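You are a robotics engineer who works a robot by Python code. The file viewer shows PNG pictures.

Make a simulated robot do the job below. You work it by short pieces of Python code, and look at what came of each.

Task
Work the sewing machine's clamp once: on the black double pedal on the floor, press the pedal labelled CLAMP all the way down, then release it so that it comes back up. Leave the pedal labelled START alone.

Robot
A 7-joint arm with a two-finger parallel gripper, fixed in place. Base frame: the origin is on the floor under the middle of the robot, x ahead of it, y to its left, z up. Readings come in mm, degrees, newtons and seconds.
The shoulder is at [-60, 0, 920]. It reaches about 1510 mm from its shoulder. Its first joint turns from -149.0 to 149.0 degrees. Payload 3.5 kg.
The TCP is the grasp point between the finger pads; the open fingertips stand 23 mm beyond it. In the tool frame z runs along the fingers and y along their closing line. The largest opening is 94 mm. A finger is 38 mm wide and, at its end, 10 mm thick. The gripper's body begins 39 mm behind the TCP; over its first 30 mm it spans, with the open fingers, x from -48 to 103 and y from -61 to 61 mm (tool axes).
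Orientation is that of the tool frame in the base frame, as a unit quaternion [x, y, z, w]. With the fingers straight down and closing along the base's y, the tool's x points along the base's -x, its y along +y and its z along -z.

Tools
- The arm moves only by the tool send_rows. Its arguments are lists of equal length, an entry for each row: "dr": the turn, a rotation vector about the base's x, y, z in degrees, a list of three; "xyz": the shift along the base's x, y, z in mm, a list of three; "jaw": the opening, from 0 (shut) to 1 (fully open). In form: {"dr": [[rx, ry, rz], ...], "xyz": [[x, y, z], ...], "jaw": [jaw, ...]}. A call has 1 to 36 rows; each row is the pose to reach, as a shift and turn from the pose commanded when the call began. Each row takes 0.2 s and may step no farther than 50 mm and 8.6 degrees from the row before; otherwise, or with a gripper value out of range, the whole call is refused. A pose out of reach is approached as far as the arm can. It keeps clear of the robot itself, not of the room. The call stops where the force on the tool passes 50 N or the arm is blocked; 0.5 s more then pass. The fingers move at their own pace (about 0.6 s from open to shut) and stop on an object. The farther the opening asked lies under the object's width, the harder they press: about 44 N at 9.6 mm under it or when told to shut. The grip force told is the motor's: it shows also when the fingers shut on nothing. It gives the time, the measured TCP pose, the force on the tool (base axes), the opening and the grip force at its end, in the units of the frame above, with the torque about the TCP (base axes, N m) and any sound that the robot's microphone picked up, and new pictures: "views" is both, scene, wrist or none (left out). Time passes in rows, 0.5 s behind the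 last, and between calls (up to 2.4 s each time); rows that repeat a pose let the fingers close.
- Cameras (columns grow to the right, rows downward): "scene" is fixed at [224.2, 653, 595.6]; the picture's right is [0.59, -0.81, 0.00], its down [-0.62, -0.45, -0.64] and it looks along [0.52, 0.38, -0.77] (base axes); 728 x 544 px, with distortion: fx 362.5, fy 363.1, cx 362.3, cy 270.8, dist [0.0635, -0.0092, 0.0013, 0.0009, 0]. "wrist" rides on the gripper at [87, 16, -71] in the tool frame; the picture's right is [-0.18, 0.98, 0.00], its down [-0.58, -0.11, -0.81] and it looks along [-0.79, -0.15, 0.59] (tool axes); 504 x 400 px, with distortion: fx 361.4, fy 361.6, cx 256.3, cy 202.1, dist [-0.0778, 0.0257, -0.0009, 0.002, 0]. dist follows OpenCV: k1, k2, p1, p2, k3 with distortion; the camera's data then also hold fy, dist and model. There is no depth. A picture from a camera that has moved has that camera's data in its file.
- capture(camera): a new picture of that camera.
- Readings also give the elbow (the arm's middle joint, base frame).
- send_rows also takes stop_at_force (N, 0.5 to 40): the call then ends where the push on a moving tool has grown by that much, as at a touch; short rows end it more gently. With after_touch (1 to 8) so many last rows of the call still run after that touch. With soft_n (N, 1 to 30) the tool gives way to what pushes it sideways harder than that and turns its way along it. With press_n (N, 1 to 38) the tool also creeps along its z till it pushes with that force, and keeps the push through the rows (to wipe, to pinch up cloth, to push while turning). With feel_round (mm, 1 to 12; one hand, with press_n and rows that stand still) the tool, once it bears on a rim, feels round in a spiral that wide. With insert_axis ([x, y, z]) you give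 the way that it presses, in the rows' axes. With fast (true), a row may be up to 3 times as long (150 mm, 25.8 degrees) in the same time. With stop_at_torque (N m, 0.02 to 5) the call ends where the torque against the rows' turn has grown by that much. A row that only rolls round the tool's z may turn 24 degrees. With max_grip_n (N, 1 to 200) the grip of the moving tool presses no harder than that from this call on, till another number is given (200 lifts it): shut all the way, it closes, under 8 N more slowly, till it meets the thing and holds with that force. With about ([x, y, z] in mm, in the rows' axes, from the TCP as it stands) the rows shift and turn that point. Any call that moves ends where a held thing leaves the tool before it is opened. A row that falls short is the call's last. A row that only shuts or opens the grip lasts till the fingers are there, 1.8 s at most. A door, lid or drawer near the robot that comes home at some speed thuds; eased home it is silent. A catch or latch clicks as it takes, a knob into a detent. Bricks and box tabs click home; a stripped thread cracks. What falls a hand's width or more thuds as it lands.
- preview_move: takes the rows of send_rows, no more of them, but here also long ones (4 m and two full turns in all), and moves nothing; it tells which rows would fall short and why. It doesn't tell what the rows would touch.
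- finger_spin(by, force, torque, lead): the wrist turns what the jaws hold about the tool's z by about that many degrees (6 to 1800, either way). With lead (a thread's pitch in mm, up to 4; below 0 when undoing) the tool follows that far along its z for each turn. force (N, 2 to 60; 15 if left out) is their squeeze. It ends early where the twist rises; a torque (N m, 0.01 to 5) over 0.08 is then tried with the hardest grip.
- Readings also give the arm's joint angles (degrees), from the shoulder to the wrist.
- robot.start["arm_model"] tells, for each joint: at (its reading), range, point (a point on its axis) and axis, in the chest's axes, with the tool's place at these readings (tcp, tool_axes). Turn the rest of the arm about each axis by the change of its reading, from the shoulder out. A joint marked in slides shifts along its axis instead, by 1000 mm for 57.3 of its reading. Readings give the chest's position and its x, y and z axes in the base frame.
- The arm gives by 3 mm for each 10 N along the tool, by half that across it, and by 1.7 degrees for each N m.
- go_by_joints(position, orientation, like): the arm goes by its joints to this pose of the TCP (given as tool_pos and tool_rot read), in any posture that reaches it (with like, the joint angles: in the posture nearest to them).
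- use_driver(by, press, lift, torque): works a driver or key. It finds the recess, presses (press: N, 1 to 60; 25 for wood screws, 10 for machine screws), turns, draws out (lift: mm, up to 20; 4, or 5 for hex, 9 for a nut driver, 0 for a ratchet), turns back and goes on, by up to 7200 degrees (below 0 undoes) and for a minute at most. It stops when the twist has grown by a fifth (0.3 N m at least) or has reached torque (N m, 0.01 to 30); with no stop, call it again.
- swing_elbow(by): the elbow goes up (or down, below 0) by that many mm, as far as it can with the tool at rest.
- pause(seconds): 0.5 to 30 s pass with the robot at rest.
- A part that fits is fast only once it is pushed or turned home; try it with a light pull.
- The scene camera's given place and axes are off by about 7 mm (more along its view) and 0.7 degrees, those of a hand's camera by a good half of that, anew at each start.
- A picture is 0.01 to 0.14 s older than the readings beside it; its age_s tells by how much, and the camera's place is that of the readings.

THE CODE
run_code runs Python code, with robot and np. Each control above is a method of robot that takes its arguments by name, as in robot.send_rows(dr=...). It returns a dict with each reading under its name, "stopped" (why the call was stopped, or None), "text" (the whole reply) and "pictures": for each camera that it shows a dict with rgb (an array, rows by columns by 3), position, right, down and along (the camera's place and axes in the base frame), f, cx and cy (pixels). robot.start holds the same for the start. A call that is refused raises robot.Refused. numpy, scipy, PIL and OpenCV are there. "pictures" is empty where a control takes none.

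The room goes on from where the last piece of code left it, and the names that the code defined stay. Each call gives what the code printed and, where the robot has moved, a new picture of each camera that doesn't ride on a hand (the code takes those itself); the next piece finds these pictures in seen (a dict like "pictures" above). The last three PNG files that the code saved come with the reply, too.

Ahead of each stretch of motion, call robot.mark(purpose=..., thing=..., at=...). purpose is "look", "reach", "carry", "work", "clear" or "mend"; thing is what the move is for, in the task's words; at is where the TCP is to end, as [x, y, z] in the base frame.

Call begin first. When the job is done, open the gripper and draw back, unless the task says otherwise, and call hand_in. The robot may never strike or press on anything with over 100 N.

Request:
begin()

```text
The code runs in /workdir/runs/start0.
t: 0.0
tool_pos: [402.3, 589.3, 297.2]
tool_rot: [0.0, 1.0, -0.002, 0.0]
contact_force: [0.5, -0.5, -0.4]
torque: [-0.01, 0.01, -0.03]
width: 94.2
grasp_force: 0.0
joint angles: [-51.9, 59.1, 9.1, 10.1, 0.0, -59.1, 51.9]
elbow: [350.2, 523.5, 522.6]
chest position: [-61.6, 1.4, 918.5]
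chest axes: [[1.0, 0.0, 0.0004], [0.0, 1.0, -0.0012], [-0.0004, 0.0012, 1.0]]
at 0 s; pictures: scene
```

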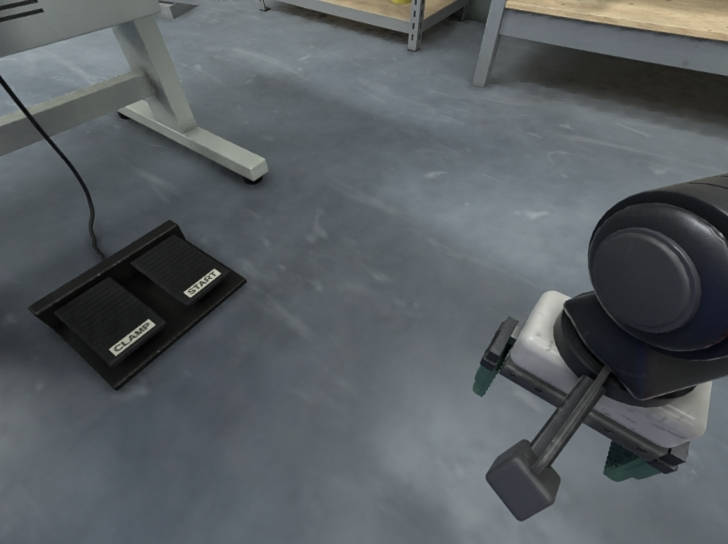

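```python
import cv2
from PIL import Image
print(robot.start.keys())
print(robot.start['arm_model'])
s=robot.capture(camera='scene'); w=robot.capture(camera='wrist')
S=s['pictures']['scene']; W=w['pictures']['wrist']
for P in (S,W): print({k:v for k,v in P.items() if k!='rgb'})
Image.fromarray(S['rgb']).crop((0,190,280,410)).resize((1120,880),Image.LANCZOS).save('crop.png')
Image.fromarray(W['rgb']).save('w.png')
def ray(P,u,v):
    K=np.array([[P['f'],0,P['cx']],[0,P.get('fy',P['f']),P['cy']],[0,0,1.]])
    x,y=cv2.undistortPoints(np.array([[[u,v]]],float),K,np.array(P['dist'],float))[0,0]
    d=x*np.array(P['right'])+y*np.array(P['down'])+np.array(P['along'])
    return np.array(P['position'],float),d/np.linalg.norm(d)
def hit(P,u,v,z):
    o,d=ray(P,u,v); return o+d*(z-o[2])/d[2]
for n,p in dict(clamp=(132,338),start=(202,283),c1=(115,390),c2=(246,281),c3=(29,309),c4=(172,221),foot=(254,182)).items():
    print(n,[hit(S,*p,z).round() for z in (0,20,40)])
```

```text
dict_keys(['stopped', 'text', 't', 'tool_pos', 'tool_rot', 'contact_force', 'torque', 'width', 'grasp_force', 'joint angles', 'elbow', 'chest position', 'chest axes', 'pictures', 'arm_model'])
{'at': [-51.88, 59.06, 9.08, 10.08, 0.0, -59.1, 51.91], 'range': [[-147.0, 147.0], [38.0, 138.0], [0.0, 23.0], [0.0, 23.0], [-164.0, 164.0], [-115.0, 115.0], [-172.0, 172.0]], 'point': [[0.3, -0.9, -129.1], [0.4, -1.1, 0.9], [306.6, 389.6, -296.2], [410.2, 521.9, -396.8], [410.2, 521.9, -396.8], [463.1, 589.5, -448.2], [463.1, 589.5, -513.2]], 'axis': [[-0.0004, 0.0012, -1.0], [0.7867, -0.6173, -0.0011], [0.5292, 0.6754, -0.5136], [0.5292, 0.6754, -0.5136], [0.5292, 0.6754, -0.5136], [0.7867, -0.6173, -0.0011], [-0.0009, 0.0006, -1.0]], 'slides': [False, False, True, True, False, False, False], 'tcp': [463.0, 589.6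, -620.2], 'tool_axes': [[-1.0, 0.0005, 0.0009], [0.0005, 1.0, 0.0006], [-0.0009, 0.0006, -1.0]]}
{'position': array([224.2, 653. , 595.6]), 'right': array([ 0.5869, -0.8097,  0.    ]), 'down': array([-0.6215, -0.4505, -0.6409]), 'along': array([ 0.5189,  0.3761, -0.7677]), 'f': 362.5, 'cx': 362.3, 'cy': 270.8, 'fy': 363.1, 'dist': array([ 0.0635, -0.0092,  0.0013,  0.0009,  0.    ]), 'model': 'radial', 'age_s': 0.046}
{'position': array([316.6, 606.3, 368.3]), 'right': array([ 0.1847,  0.9828, -0.001 ]), 'down': array([ 0.5817, -0.1084,  0.8062]), 'along': array([ 0.7922, -0.1495, -0.5917]), 'f': 361.4, 'cx': 256.3, 'cy': 202.1, 'fy': 361.6, 'dist': array([-0.0778,  0.0257, -0.0009,  0.002 ,  0.    ]), 'model': 'radial', 'age_s': 0.016}
clamp [array([ 253., 1191.,    0.]), array([ 252., 1173.,   20.]), array([ 251., 1155.,   40.])]
start [array([ 407., 1193.,    0.]), array([ 401., 1175.,   20.]), array([ 394., 1157.,   40.])]
c1 [array([ 183., 1125.,    0.]), array([ 184., 1109.,   20.]), array([ 186., 1093.,   40.])]
c2 [array([ 463., 1125.,    0.]), array([ 455., 1109.,   20.]), array([ 447., 1093.,   40.])]
c3 [array([ 181., 1402.,    0.]), array([ 182., 1377.,   20.]), array([ 183., 1351.,   40.])]
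c4 [array([ 486., 1401.,    0.]), array([ 477., 1376.,   20.]), array([ 469., 1351.,   40.])]
foot [array([ 707., 1359.,    0.]), array([ 690., 1335.,   20.]), array([ 674., 1312.,   40.])]
at 0 s; pictures: crop.png, w.png
```

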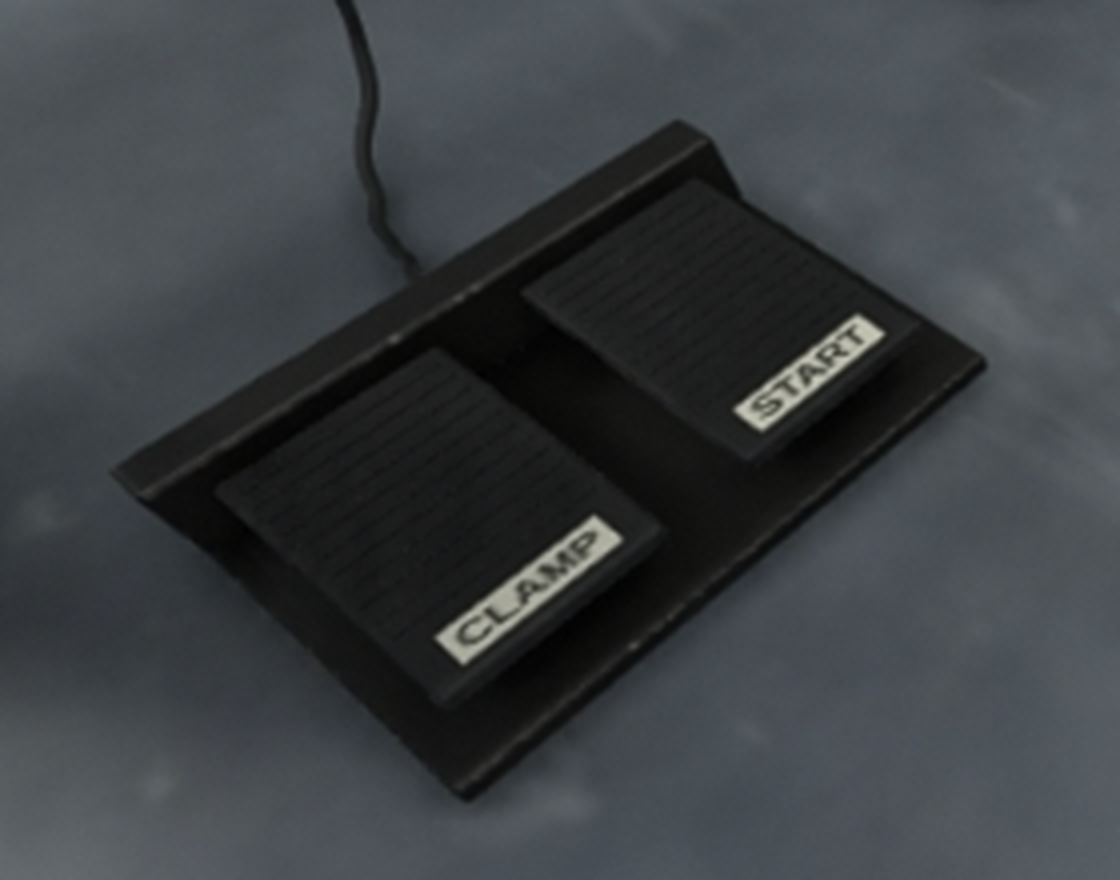

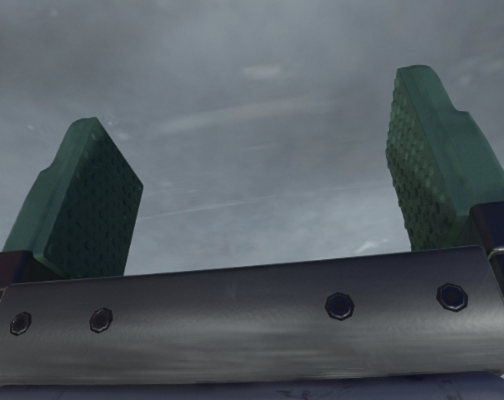

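```python
ims=[robot.capture(camera='scene')['pictures']['scene']['rgb'].astype(float) for i in range(8)]
A0=np.mean(ims,0)
def enh(A,box=(10,205,260,400),k=5,g=0.5):
    B=(np.clip(A/160,0,1)**g*255).astype(np.uint8)
    return Image.fromarray(B).crop(box).resize(((box[2]-box[0])*k,(box[3]-box[1])*k),Image.BICUBIC)
enh(A0).save('crop.png')
Image.fromarray(A0.astype(np.uint8)).resize((1456,1088),Image.LANCZOS).save('full.png')
```

```text
at 0 s; pictures: crop.png, full.png
```

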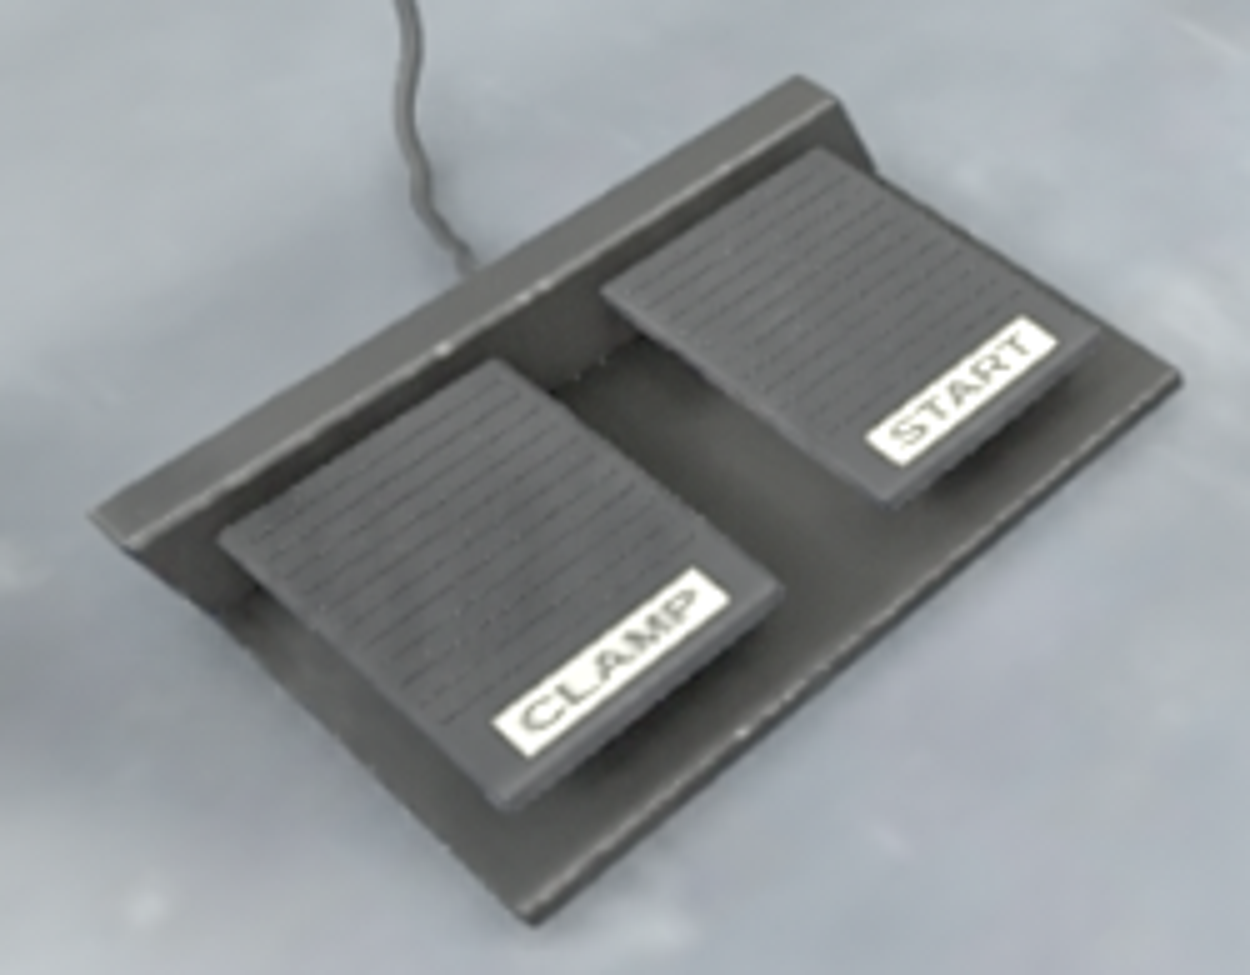

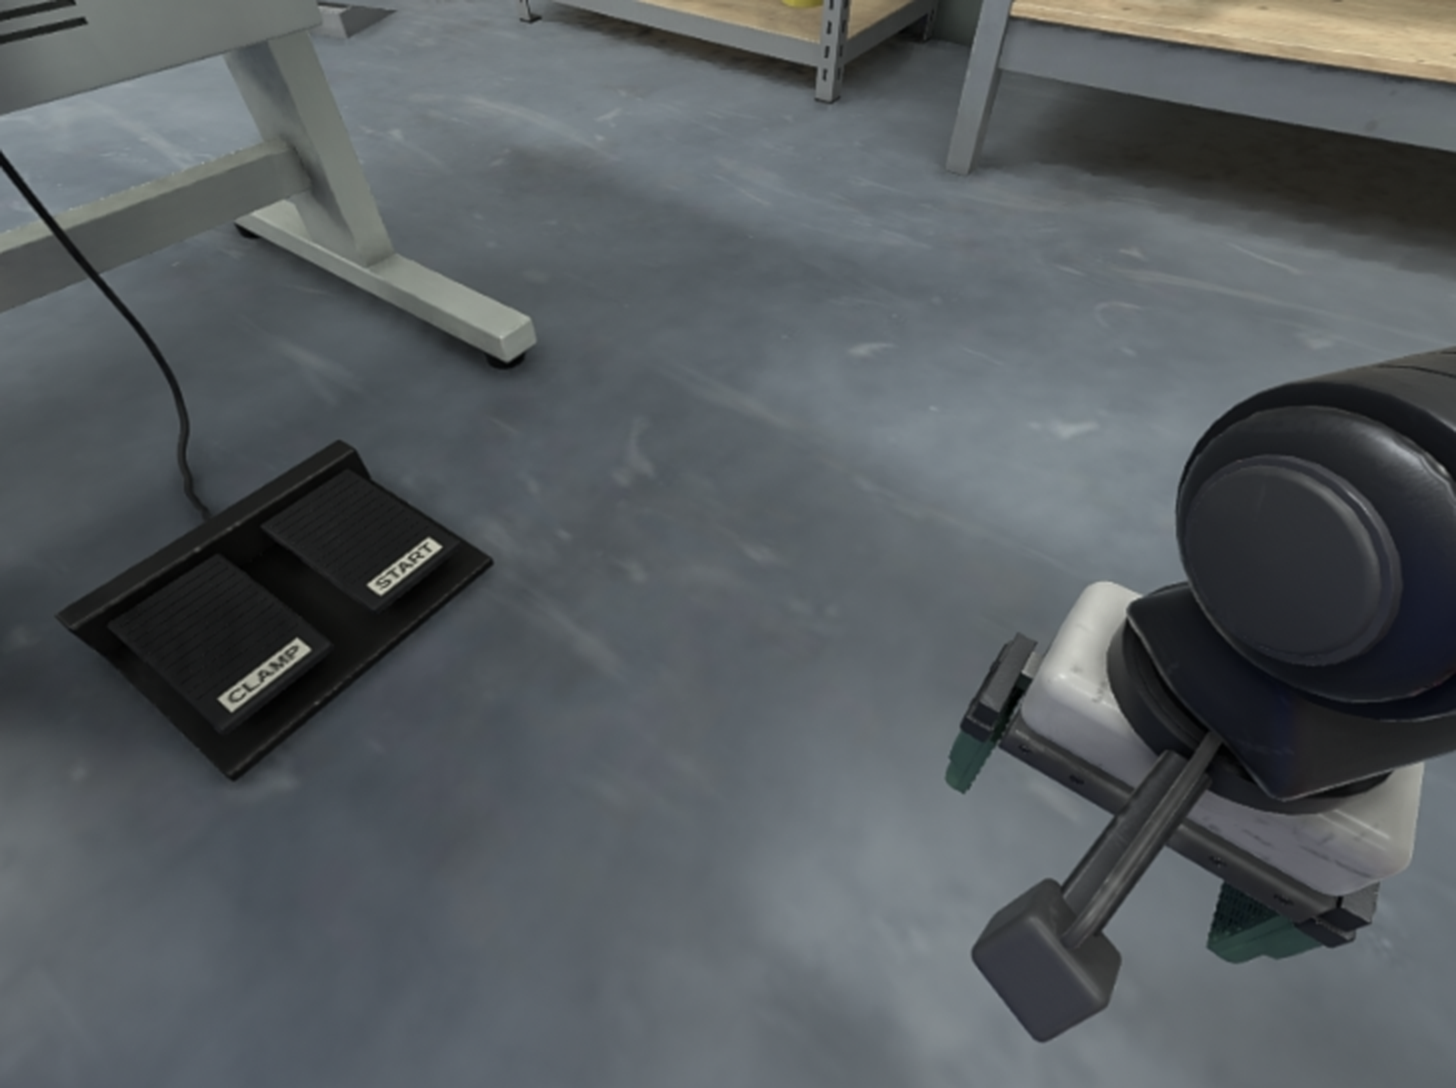

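```python
from scipy.optimize import least_squares
from scipy.spatial.transform import Rotation as R
def proj(P,X):
    X=np.atleast_2d(X).astype(float)-np.array(P['position'])
    M=np.array([P['right'],P['down'],P['along']])
    K=np.array([[P['f'],0,P['cx']],[0,P['fy'],P['cy']],[0,0,1.]])
    return cv2.projectPoints((X@M.T).reshape(-1,1,3),np.zeros(3),np.zeros(3),K,np.array(P['dist'],float))[0].reshape(-1,2)
c=lambda u,v:(10+(u+.5)/5-.5,205+(v+.5)/5-.5)
obs=np.array([c(533,926),c(1184,382), c(527,912),c(1178,370), c(217,536),c(497,358),c(601,290),c(820,148), c(497,800),c(781,586),c(887,499),c(1099,329), c(130,548),c(836,101), c(88,516),c(799,74)])
def model(p):
    cx,y0,yaw,hw,tp,a,b,yb,zb,yf,zf,yw,zw,yw2=p
    L=np.array([[-hw,0,0],[hw,0,0],[-hw,0,tp],[hw,0,tp],[-b,yb,zb],[-a,yb,zb],[a,yb,zb],[b,yb,zb],[-b,yf,zf],[-a,yf,zf],[a,yf,zf],[b,yf,zf],[-hw,yw,zw],[hw,yw,zw],[-hw,yw2,zw],[hw,yw2,zw]])
    return R.from_euler('z',yaw,degrees=True).apply(L)+[cx,y0,0]
r=least_squares(lambda p:(proj(S,model(p))-obs).ravel(),[323,1125,0,140,5,25,120,160,40,20,30,180,60,200])
print(r.x.round(1),np.abs(r.fun).max()); print(model(r.x).round())
```

```text
[3.2420e+02 1.1239e+03 1.0000e-01 1.3890e+02 7.3000e+00 2.1500e+01
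 1.2030e+02 1.8530e+02 4.2900e+01 1.1400e+01 4.4000e+01 1.9350e+02
 5.1700e+01 2.1940e+02] 0.7543623132918924
[[ 185. 1124.    0.]
 [ 463. 1124.    0.]
 [ 185. 1124.    7.]
 [ 463. 1124.    7.]
 [ 203. 1309.   43.]
 [ 302. 1309.   43.]
 [ 345. 1309.   43.]
 [ 444. 1310.   43.]
 [ 204. 1135.   44.]
 [ 303. 1135.   44.]
 [ 346. 1135.   44.]
 [ 444. 1136.   44.]
 [ 185. 1317.   52.]
 [ 463. 1318.   52.]
 [ 185. 1343.   52.]
 [ 462. 1344.   52.]]
at 0 s; pictures: none, as the robot has not moved
```

```python
p0=np.array(robot.start['tool_pos'],float)
for a in (25,30,35):
    zt=np.array([0,np.sin(np.radians(a)),-np.cos(np.radians(a))])
    pts=[np.array([253,1158,z])-23*zt-p0 for z in (90,44,15,0,-10)]
    r_=robot.preview_move(dr=[[a,0,0]]*5,xyz=[list(map(float,p)) for p in pts],jaw=[0]*5)
    print(a,r_['text'])
```

```text
25 every row is in reach
30 every row is in reach
35 every row is in reach
at 0 s; pictures: scene
```

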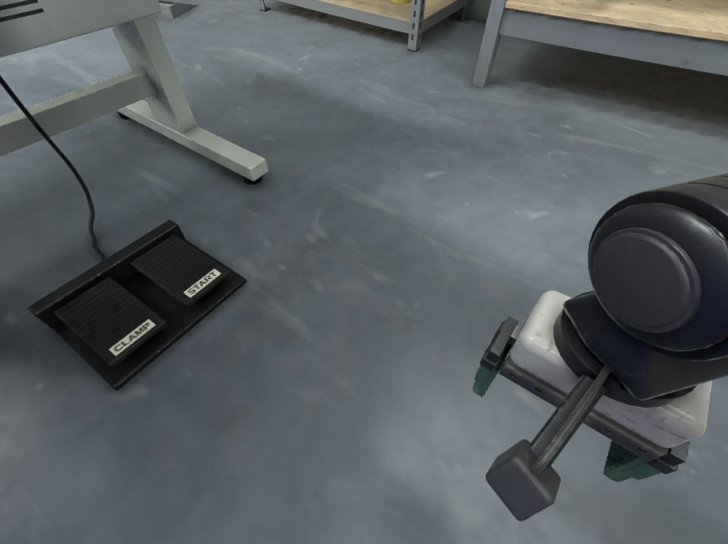

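```python
for a in (0,10,15,20):
    zt=np.array([0,np.sin(np.radians(a)),-np.cos(np.radians(a))])
    pts=[np.array([253,1158,z])-23*zt-p0 for z in (90,44,15,0,-10)]
    r_=robot.preview_move(dr=[[a,0,0]]*5,xyz=[list(map(float,p)) for p in pts],jaw=[0]*5)
    print(a,[round(np.linalg.norm(p+p0-172*zt-[-61,0,919])) for p in pts],r_['text'])
```

```text
0 [1357, 1379, 1394, 1401, 1407] would fall short: row 1, 2, 3, 4, 5 (row 1: joint 3, 4 at its end (1 is at the shoulder); short by 5.0 mm and 0.0 degrees; no clear posture reaches the last pose from here)
10 [1330, 1352, 1367, 1375, 1380] would fall short: row 3, 4, 5 (row 3: joint 3, 4 at its end (1 is at the shoulder); short by 25.0 mm and 0.0 degrees; no clear posture reaches the last pose from here)
15 [1317, 1340, 1355, 1363, 1369] would fall short: row 3, 4, 5 (row 3: joint 3, 4 at its end (1 is at the shoulder); short by 3.0 mm and 0.0 degrees; no clear posture reaches the last pose from here)
20 [1306, 1330, 1345, 1353, 1359] would fall short: row 5 (row 5: joint 3, 4 at its end (1 is at the shoulder); short by 10.0 mm and 0.0 degrees; no clear posture reaches the last pose from here)
at 0 s; pictures: scene
```

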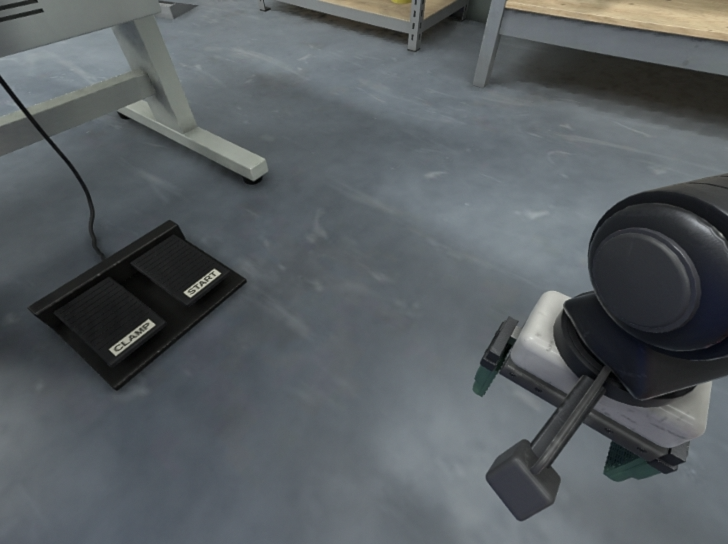

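```python
a=30; zt=np.array([0,np.sin(np.radians(a)),-np.cos(np.radians(a))])
pre=np.array([253,1158,86])-23*zt
N=20; t=np.arange(1,N+1)/N; sm=3*t**2-2*t**3
xyz=[(k*(pre-p0)).tolist() for k in sm]; dr=[[float(a*k),0,0] for k in sm]
jaw=[float(max(0,1-k/0.6)) for k in t]
print(np.linalg.norm(np.diff(np.array(xyz),axis=0),axis=1).max(), robot.preview_move(dr=dr,xyz=xyz,jaw=jaw)['text'])
robot.mark(purpose='reach',thing='pedal labelled CLAMP',at=pre.tolist())
r1=robot.send_rows(dr=dr,xyz=xyz,jaw=jaw,views='both')
print(r1['text'])
W1=r1['pictures']['wrist']; S1=r1['pictures']['scene']
im=cv2.resize(W1['rgb'],None,fx=2,fy=2,interpolation=cv2.INTER_CUBIC)
for q in proj(W1,model(r.x)):
    if np.abs(q).max()<2000: cv2.circle(im,(int(q[0]*2),int(q[1]*2)),4,(255,0,0),-1)
Image.fromarray(im).save('w.png'); enh(S1['rgb'].astype(float)).save('crop.png')
```

```text
45.42874964206007 every row is in reach
t: 5.2
tool_pos: [253.9, 1148.2, 107.4]
tool_rot: [-0.001, 0.966, 0.258, 0.001]
contact_force: [0.1, 0.1, 0.4]
torque: [0.03, 0.01, 0.03]
width: 0.3
grasp_force: 34.3
joint angles: [-73.6, 59.1, 21.0, 21.9, 16.0, -31.1, 61.8]
elbow: [226.9, 978.3, 309.9]
joints allow a turn about the tool's z of: [110.0, -230.0]
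chest position: [-60.2, 1.4, 918.7]
chest axes: [[1.0, 0.0, 0.0005], [0.0, 1.0, -0.002], [-0.0005, 0.002, 1.0]]
at 5 s; pictures: scene, w.png, crop.png
```

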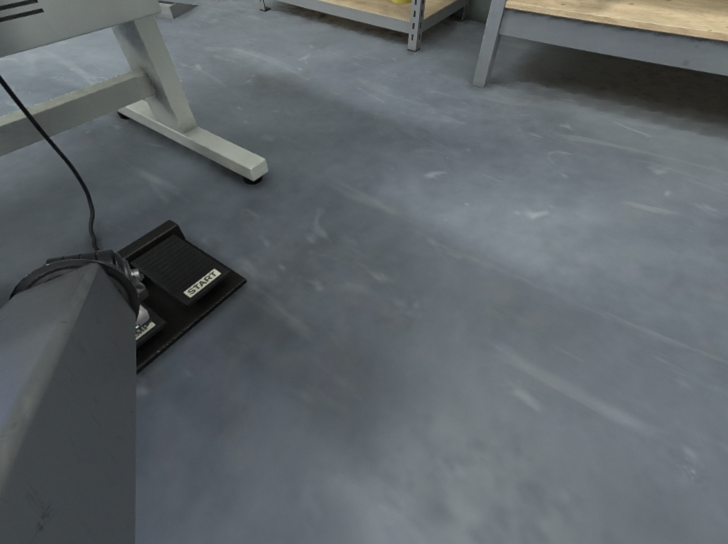

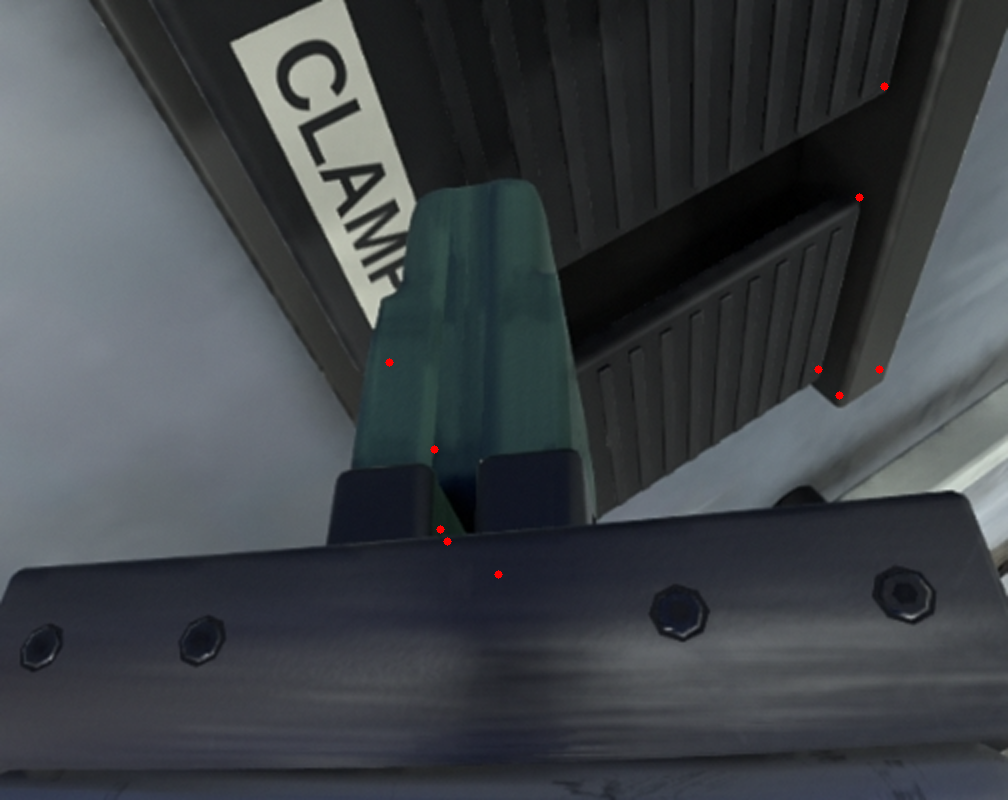

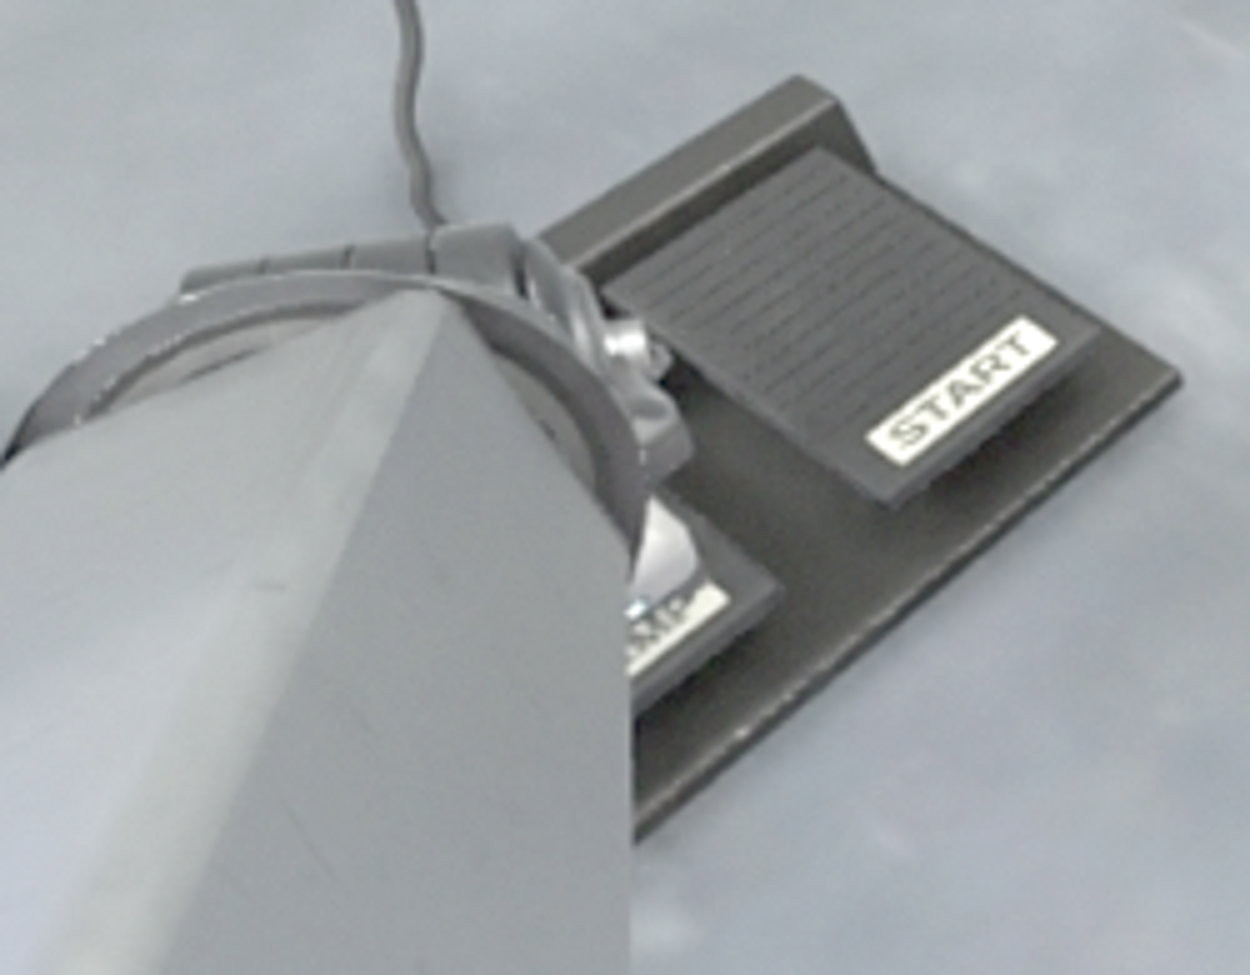

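```python
def tri(rs):
    A=sum(np.eye(3)-np.outer(d,d) for o,d in rs); b=sum((np.eye(3)-np.outer(d,d))@o for o,d in rs)
    X=np.linalg.solve(A,b); return X.round(1),[round(np.linalg.norm(np.cross(X-o,d)),1) for o,d in rs]
print(tri([ray(S,*c(527,757)),ray(W1,230/2,43/2)]))
print(tri([ray(S,*c(497,358)),ray(W1,890/2,88/2)]))
print([hit(S,*c(*p),44).round(1) for p in [(527,757),(492,722),(697,568),(730,598)]])
print(hit(W1,115,21.5,44),hit(W1,187,164,44),hit(W1,172,0,44),hit(W1,207,100,44))
```

```text
(array([ 215.2, 1135.4,   50.6]), [np.float64(2.1), np.float64(2.1)])
(array([ 302.7, 1309.6,   43.4]), [np.float64(0.9), np.float64(0.9)])
[array([ 216.9, 1142.7,   44. ]), array([ 217.4, 1163.6,   44. ]), array([ 289.8, 1163.3,   44. ]), array([ 289.1, 1143.4,   44. ])]
[ 215.68174523 1134.96667503   44.        ] [ 289.42202565 1135.51388781   44.        ] [ 217.05745222 1156.26569848   44.        ] [ 261.42818247 1156.04686644   44.        ]
at 5 s; pictures: none, as the robot has not moved
```

```python
log=[]
def down(steps,**kw):
    z=-np.cumsum(steps)
    q=robot.send_rows(dr=[[0,0,0]]*len(z),xyz=[[0,0,float(k)] for k in z],jaw=[0]*len(z),views='both',**kw)
    print(q['text']); log.append((z[-1],q['tool_pos'],q['contact_force']))
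    Image.fromarray(cv2.resize(q['pictures']['wrist']['rgb'],None,fx=2,fy=2,interpolation=cv2.INTER_CUBIC)).save('w.png')
    enh(q['pictures']['scene']['rgb'].astype(float)).save('crop.png')
    return q
robot.mark(purpose='work',thing='pedal labelled CLAMP',at=[254,1148,45])
r2=down([6,10,9,6,4,4,4,4,4],stop_at_force=40)
```

```text
t: 7.9
tool_pos: [254.9, 1147.5, 61.3]
tool_rot: [-0.001, 0.966, 0.26, 0.0]
contact_force: [-0.6, -1.2, 9.3]
torque: [0.04, 0.06, 0.03]
width: 0.3
grasp_force: 34.1
joint angles: [-73.5, 57.4, 21.7, 22.6, 17.1, -29.4, 60.5]
elbow: [230.4, 981.5, 265.1]
joints allow a turn about the tool's z of: [110.0, -230.0]
chest position: [-60.2, 0.9, 918.7]
chest axes: [[1.0, 0.0, 0.0006], [0.0, 1.0, -0.0014], [-0.0006, 0.0014, 1.0]]
at 8 s; pictures: scene, w.png, crop.png
```

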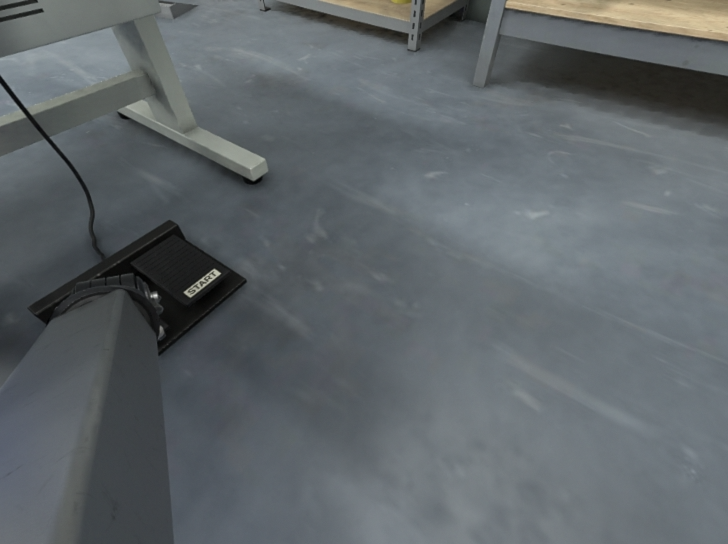

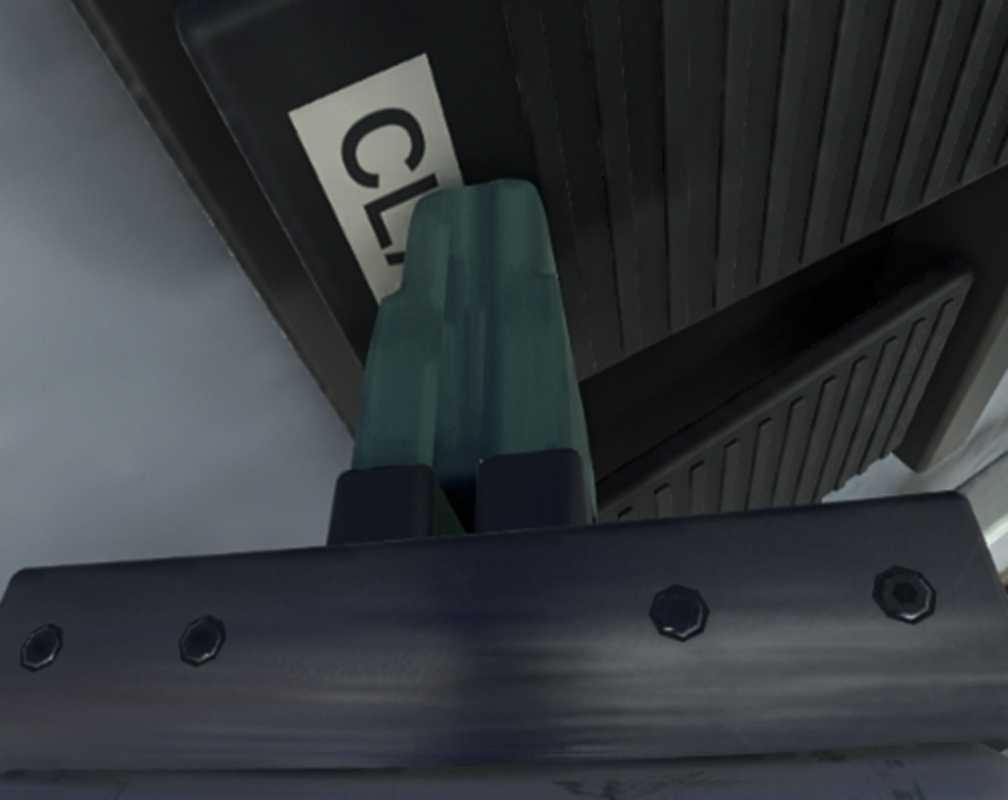

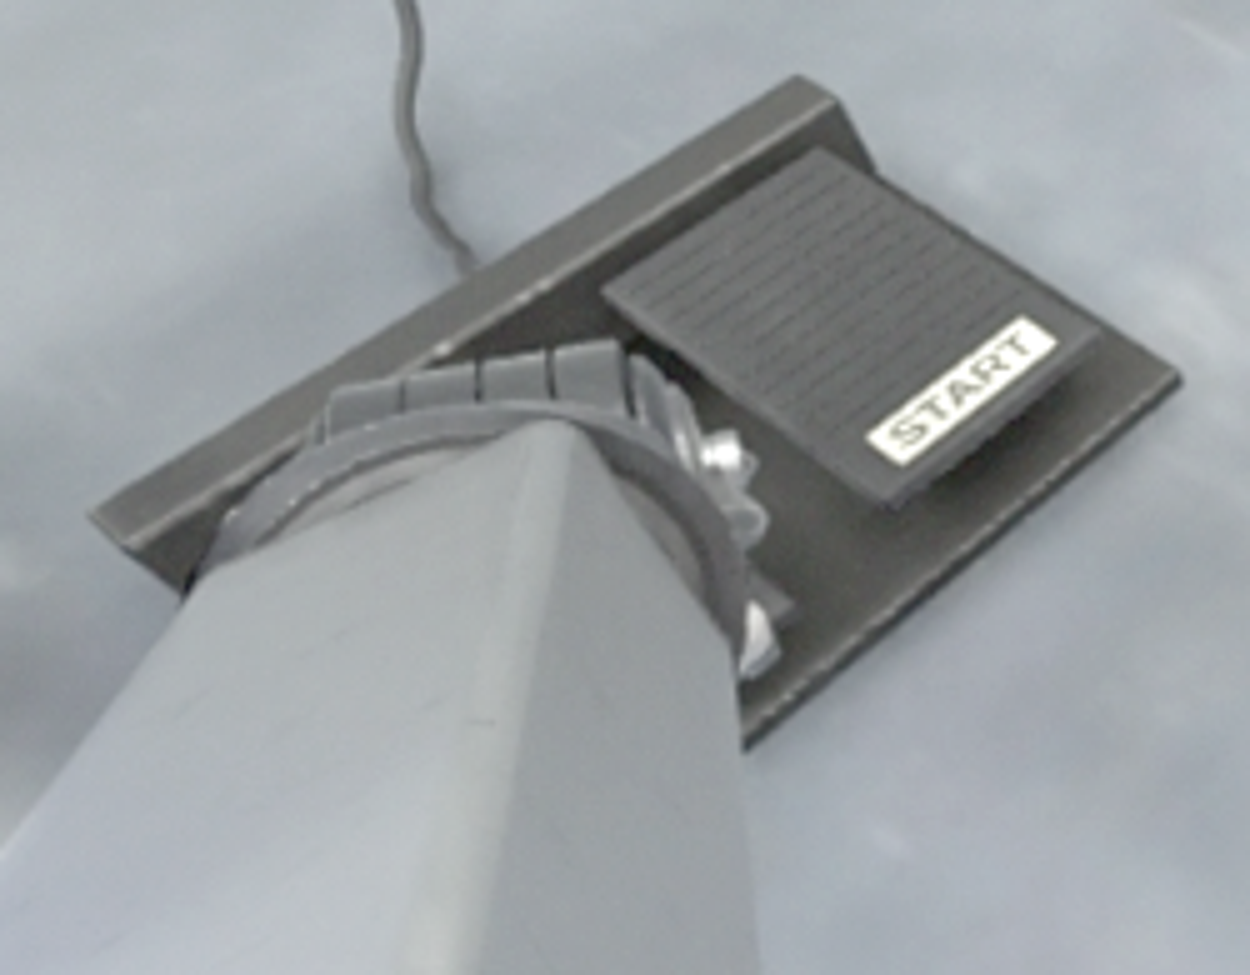

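```python
r3=down([3]*6)
```

```text
t: 9.2
tool_pos: [254.3, 1146.8, 51.0]
tool_rot: [-0.001, 0.965, 0.264, 0.001]
contact_force: [0.4, 1.2, 25.4]
torque: [0.09, 0.08, 0.05]
width: 0.3
grasp_force: 33.7
joint angles: [-73.5, 56.9, 21.9, 22.8, 17.5, -28.6, 60.1]
elbow: [230.1, 982.3, 255.7]
joints allow a turn about the tool's z of: [110.0, -230.0]
chest position: [-60.5, 0.1, 919.5]
chest axes: [[1.0, 0.0, 0.0007], [0.0, 1.0, -0.0005], [-0.0007, 0.0005, 1.0]]
heard: click
at 9 s; pictures: scene, w.png, crop.png
```

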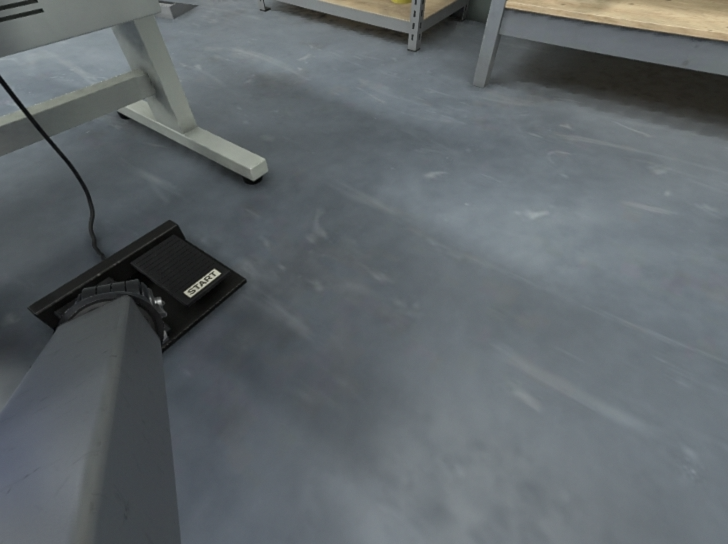

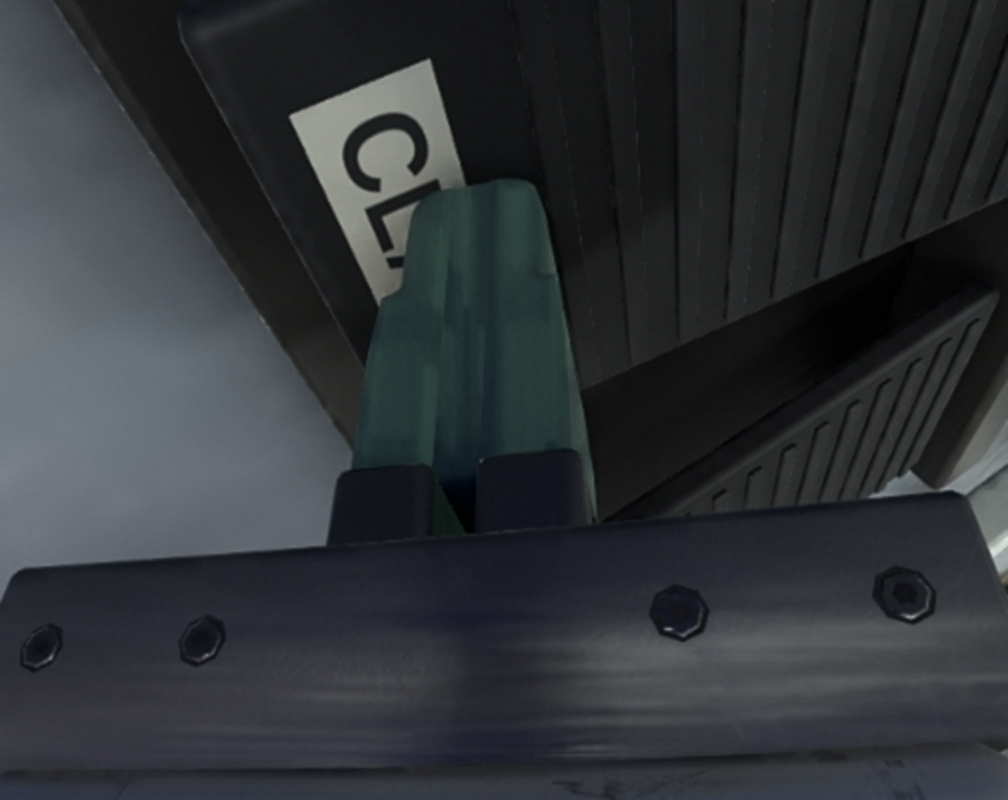

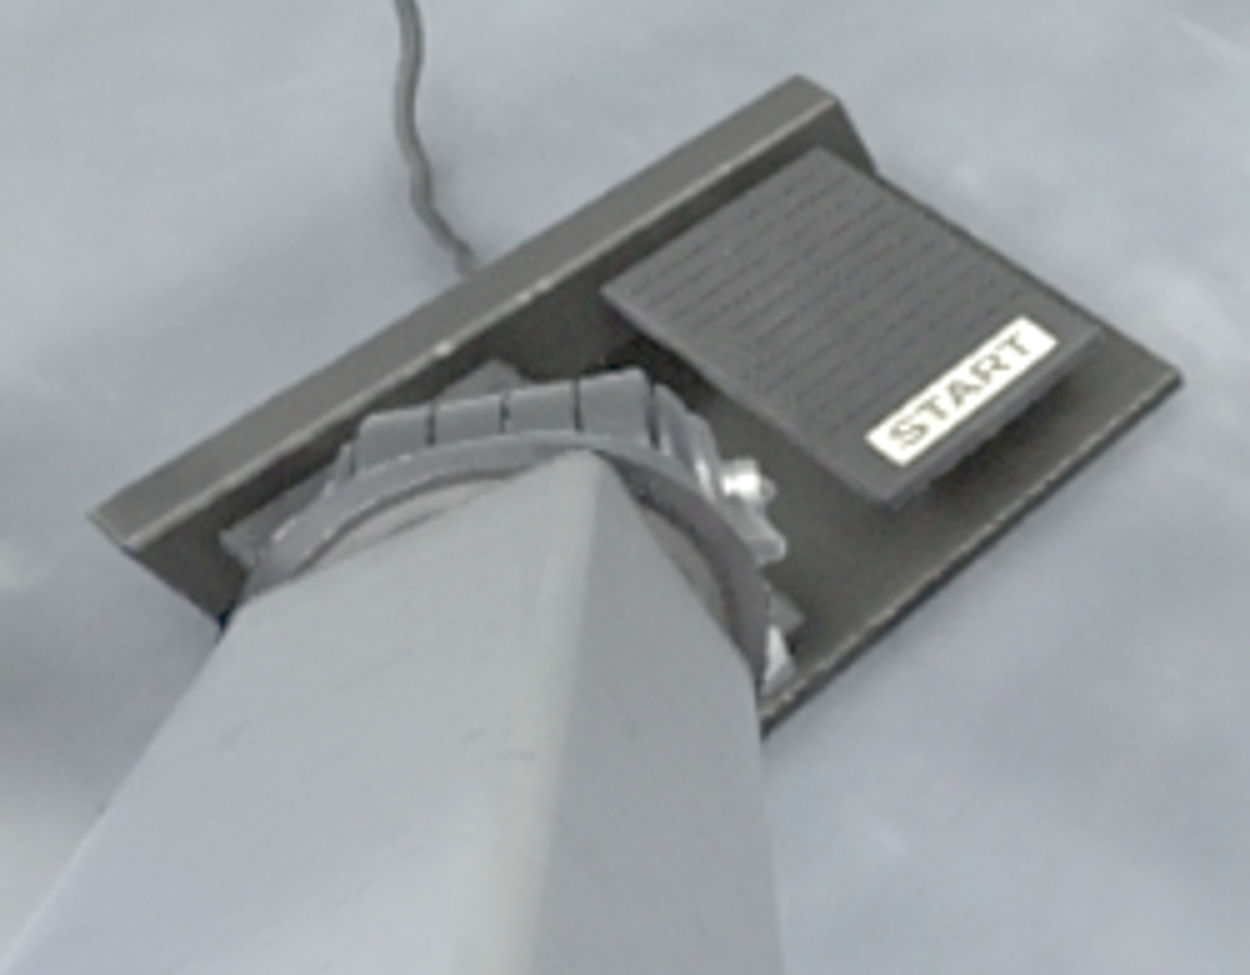

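```python
r4=down([2.5,2.5])
```

```text
t: 9.8
tool_pos: [254.3, 1146.7, 50.9]
tool_rot: [-0.002, 0.964, 0.266, 0.001]
contact_force: [-0.5, 0.4, 36.0]
torque: [0.21, 0.09, 0.04]
width: 0.3
grasp_force: 33.9
joint angles: [-73.5, 56.9, 21.9, 22.8, 17.9, -28.3, 59.7]
elbow: [227.5, 980.3, 251.3]
joints allow a turn about the tool's z of: [110.0, -230.0]
chest position: [-60.7, 1.5, 920.3]
chest axes: [[1.0, 0.0, 0.0008], [0.0, 1.0, 0.0001], [-0.0008, -0.0001, 1.0]]
at 10 s; pictures: scene, w.png, crop.png
```

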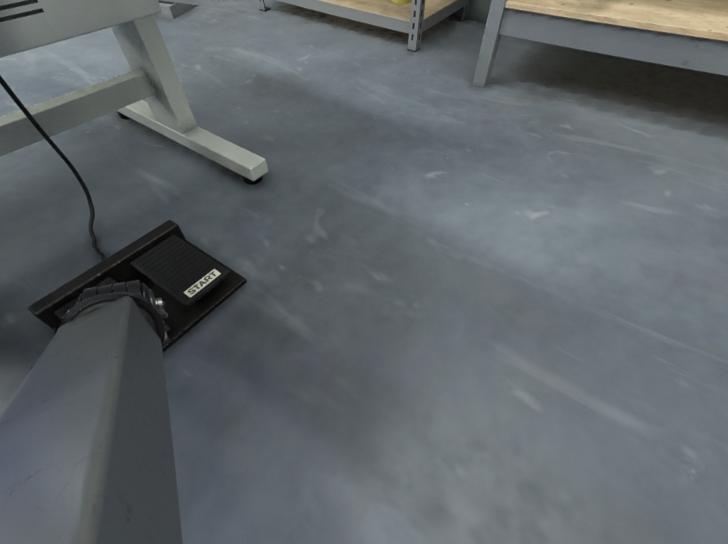

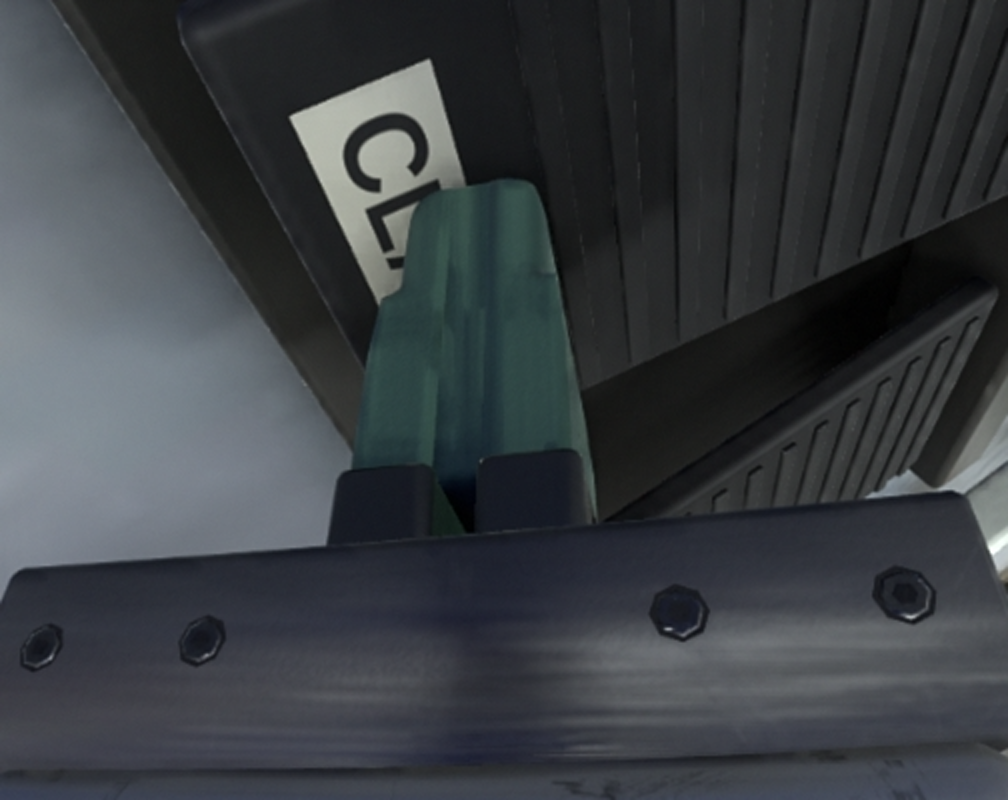

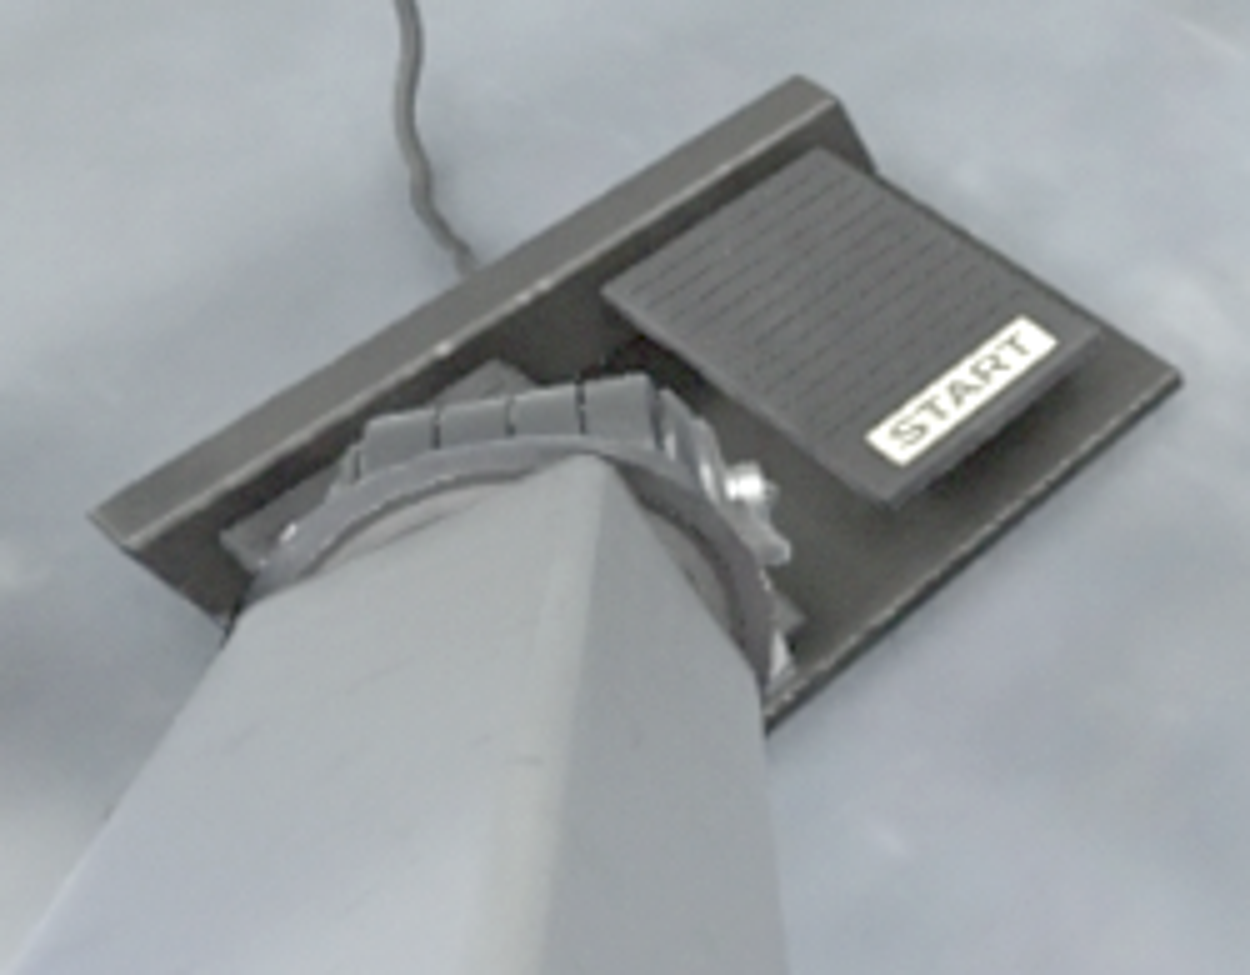

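```python
xyz=[[0,0,8],[0,0,19],[0,0,30],[0,0,42],[0,-2,60],[-3,-11,84],[-9,-30,110],[-16,-55,133],[-23,-80,151],[-28,-98,163],[-30,-105,168]]
jaw=[0,0,0,0,0,0,0.3,0.65,1,1,1]
robot.mark(purpose='clear',thing='pedal labelled CLAMP',at=[223,1042,200])
r5=robot.send_rows(dr=[[0,0,0]]*len(xyz),xyz=xyz,jaw=jaw,views='both')
print(r5['text'])
Image.fromarray(cv2.resize(r5['pictures']['wrist']['rgb'],None,fx=2,fy=2,interpolation=cv2.INTER_CUBIC)).save('w.png')
enh(r5['pictures']['scene']['rgb'].astype(float)).save('crop.png')
```

```text
t: 12.5
tool_pos: [223.1, 1042.7, 201.7]
tool_rot: [-0.002, 0.967, 0.257, 0.001]
contact_force: [0.7, -0.8, 0.2]
torque: [-0.02, 0.0, 0.01]
width: 93.9
grasp_force: 0.1
joint angles: [-73.6, 60.4, 17.0, 17.8, 15.1, -32.4, 62.6]
elbow: [198.3, 872.5, 406.6]
joints allow a turn about the tool's z of: [110.0, -230.0]
chest position: [-60.9, 2.4, 919.5]
chest axes: [[1.0, 0.0, 0.0005], [0.0, 1.0, -0.0018], [-0.0005, 0.0018, 1.0]]
at 12 s; pictures: scene, w.png, crop.png
```

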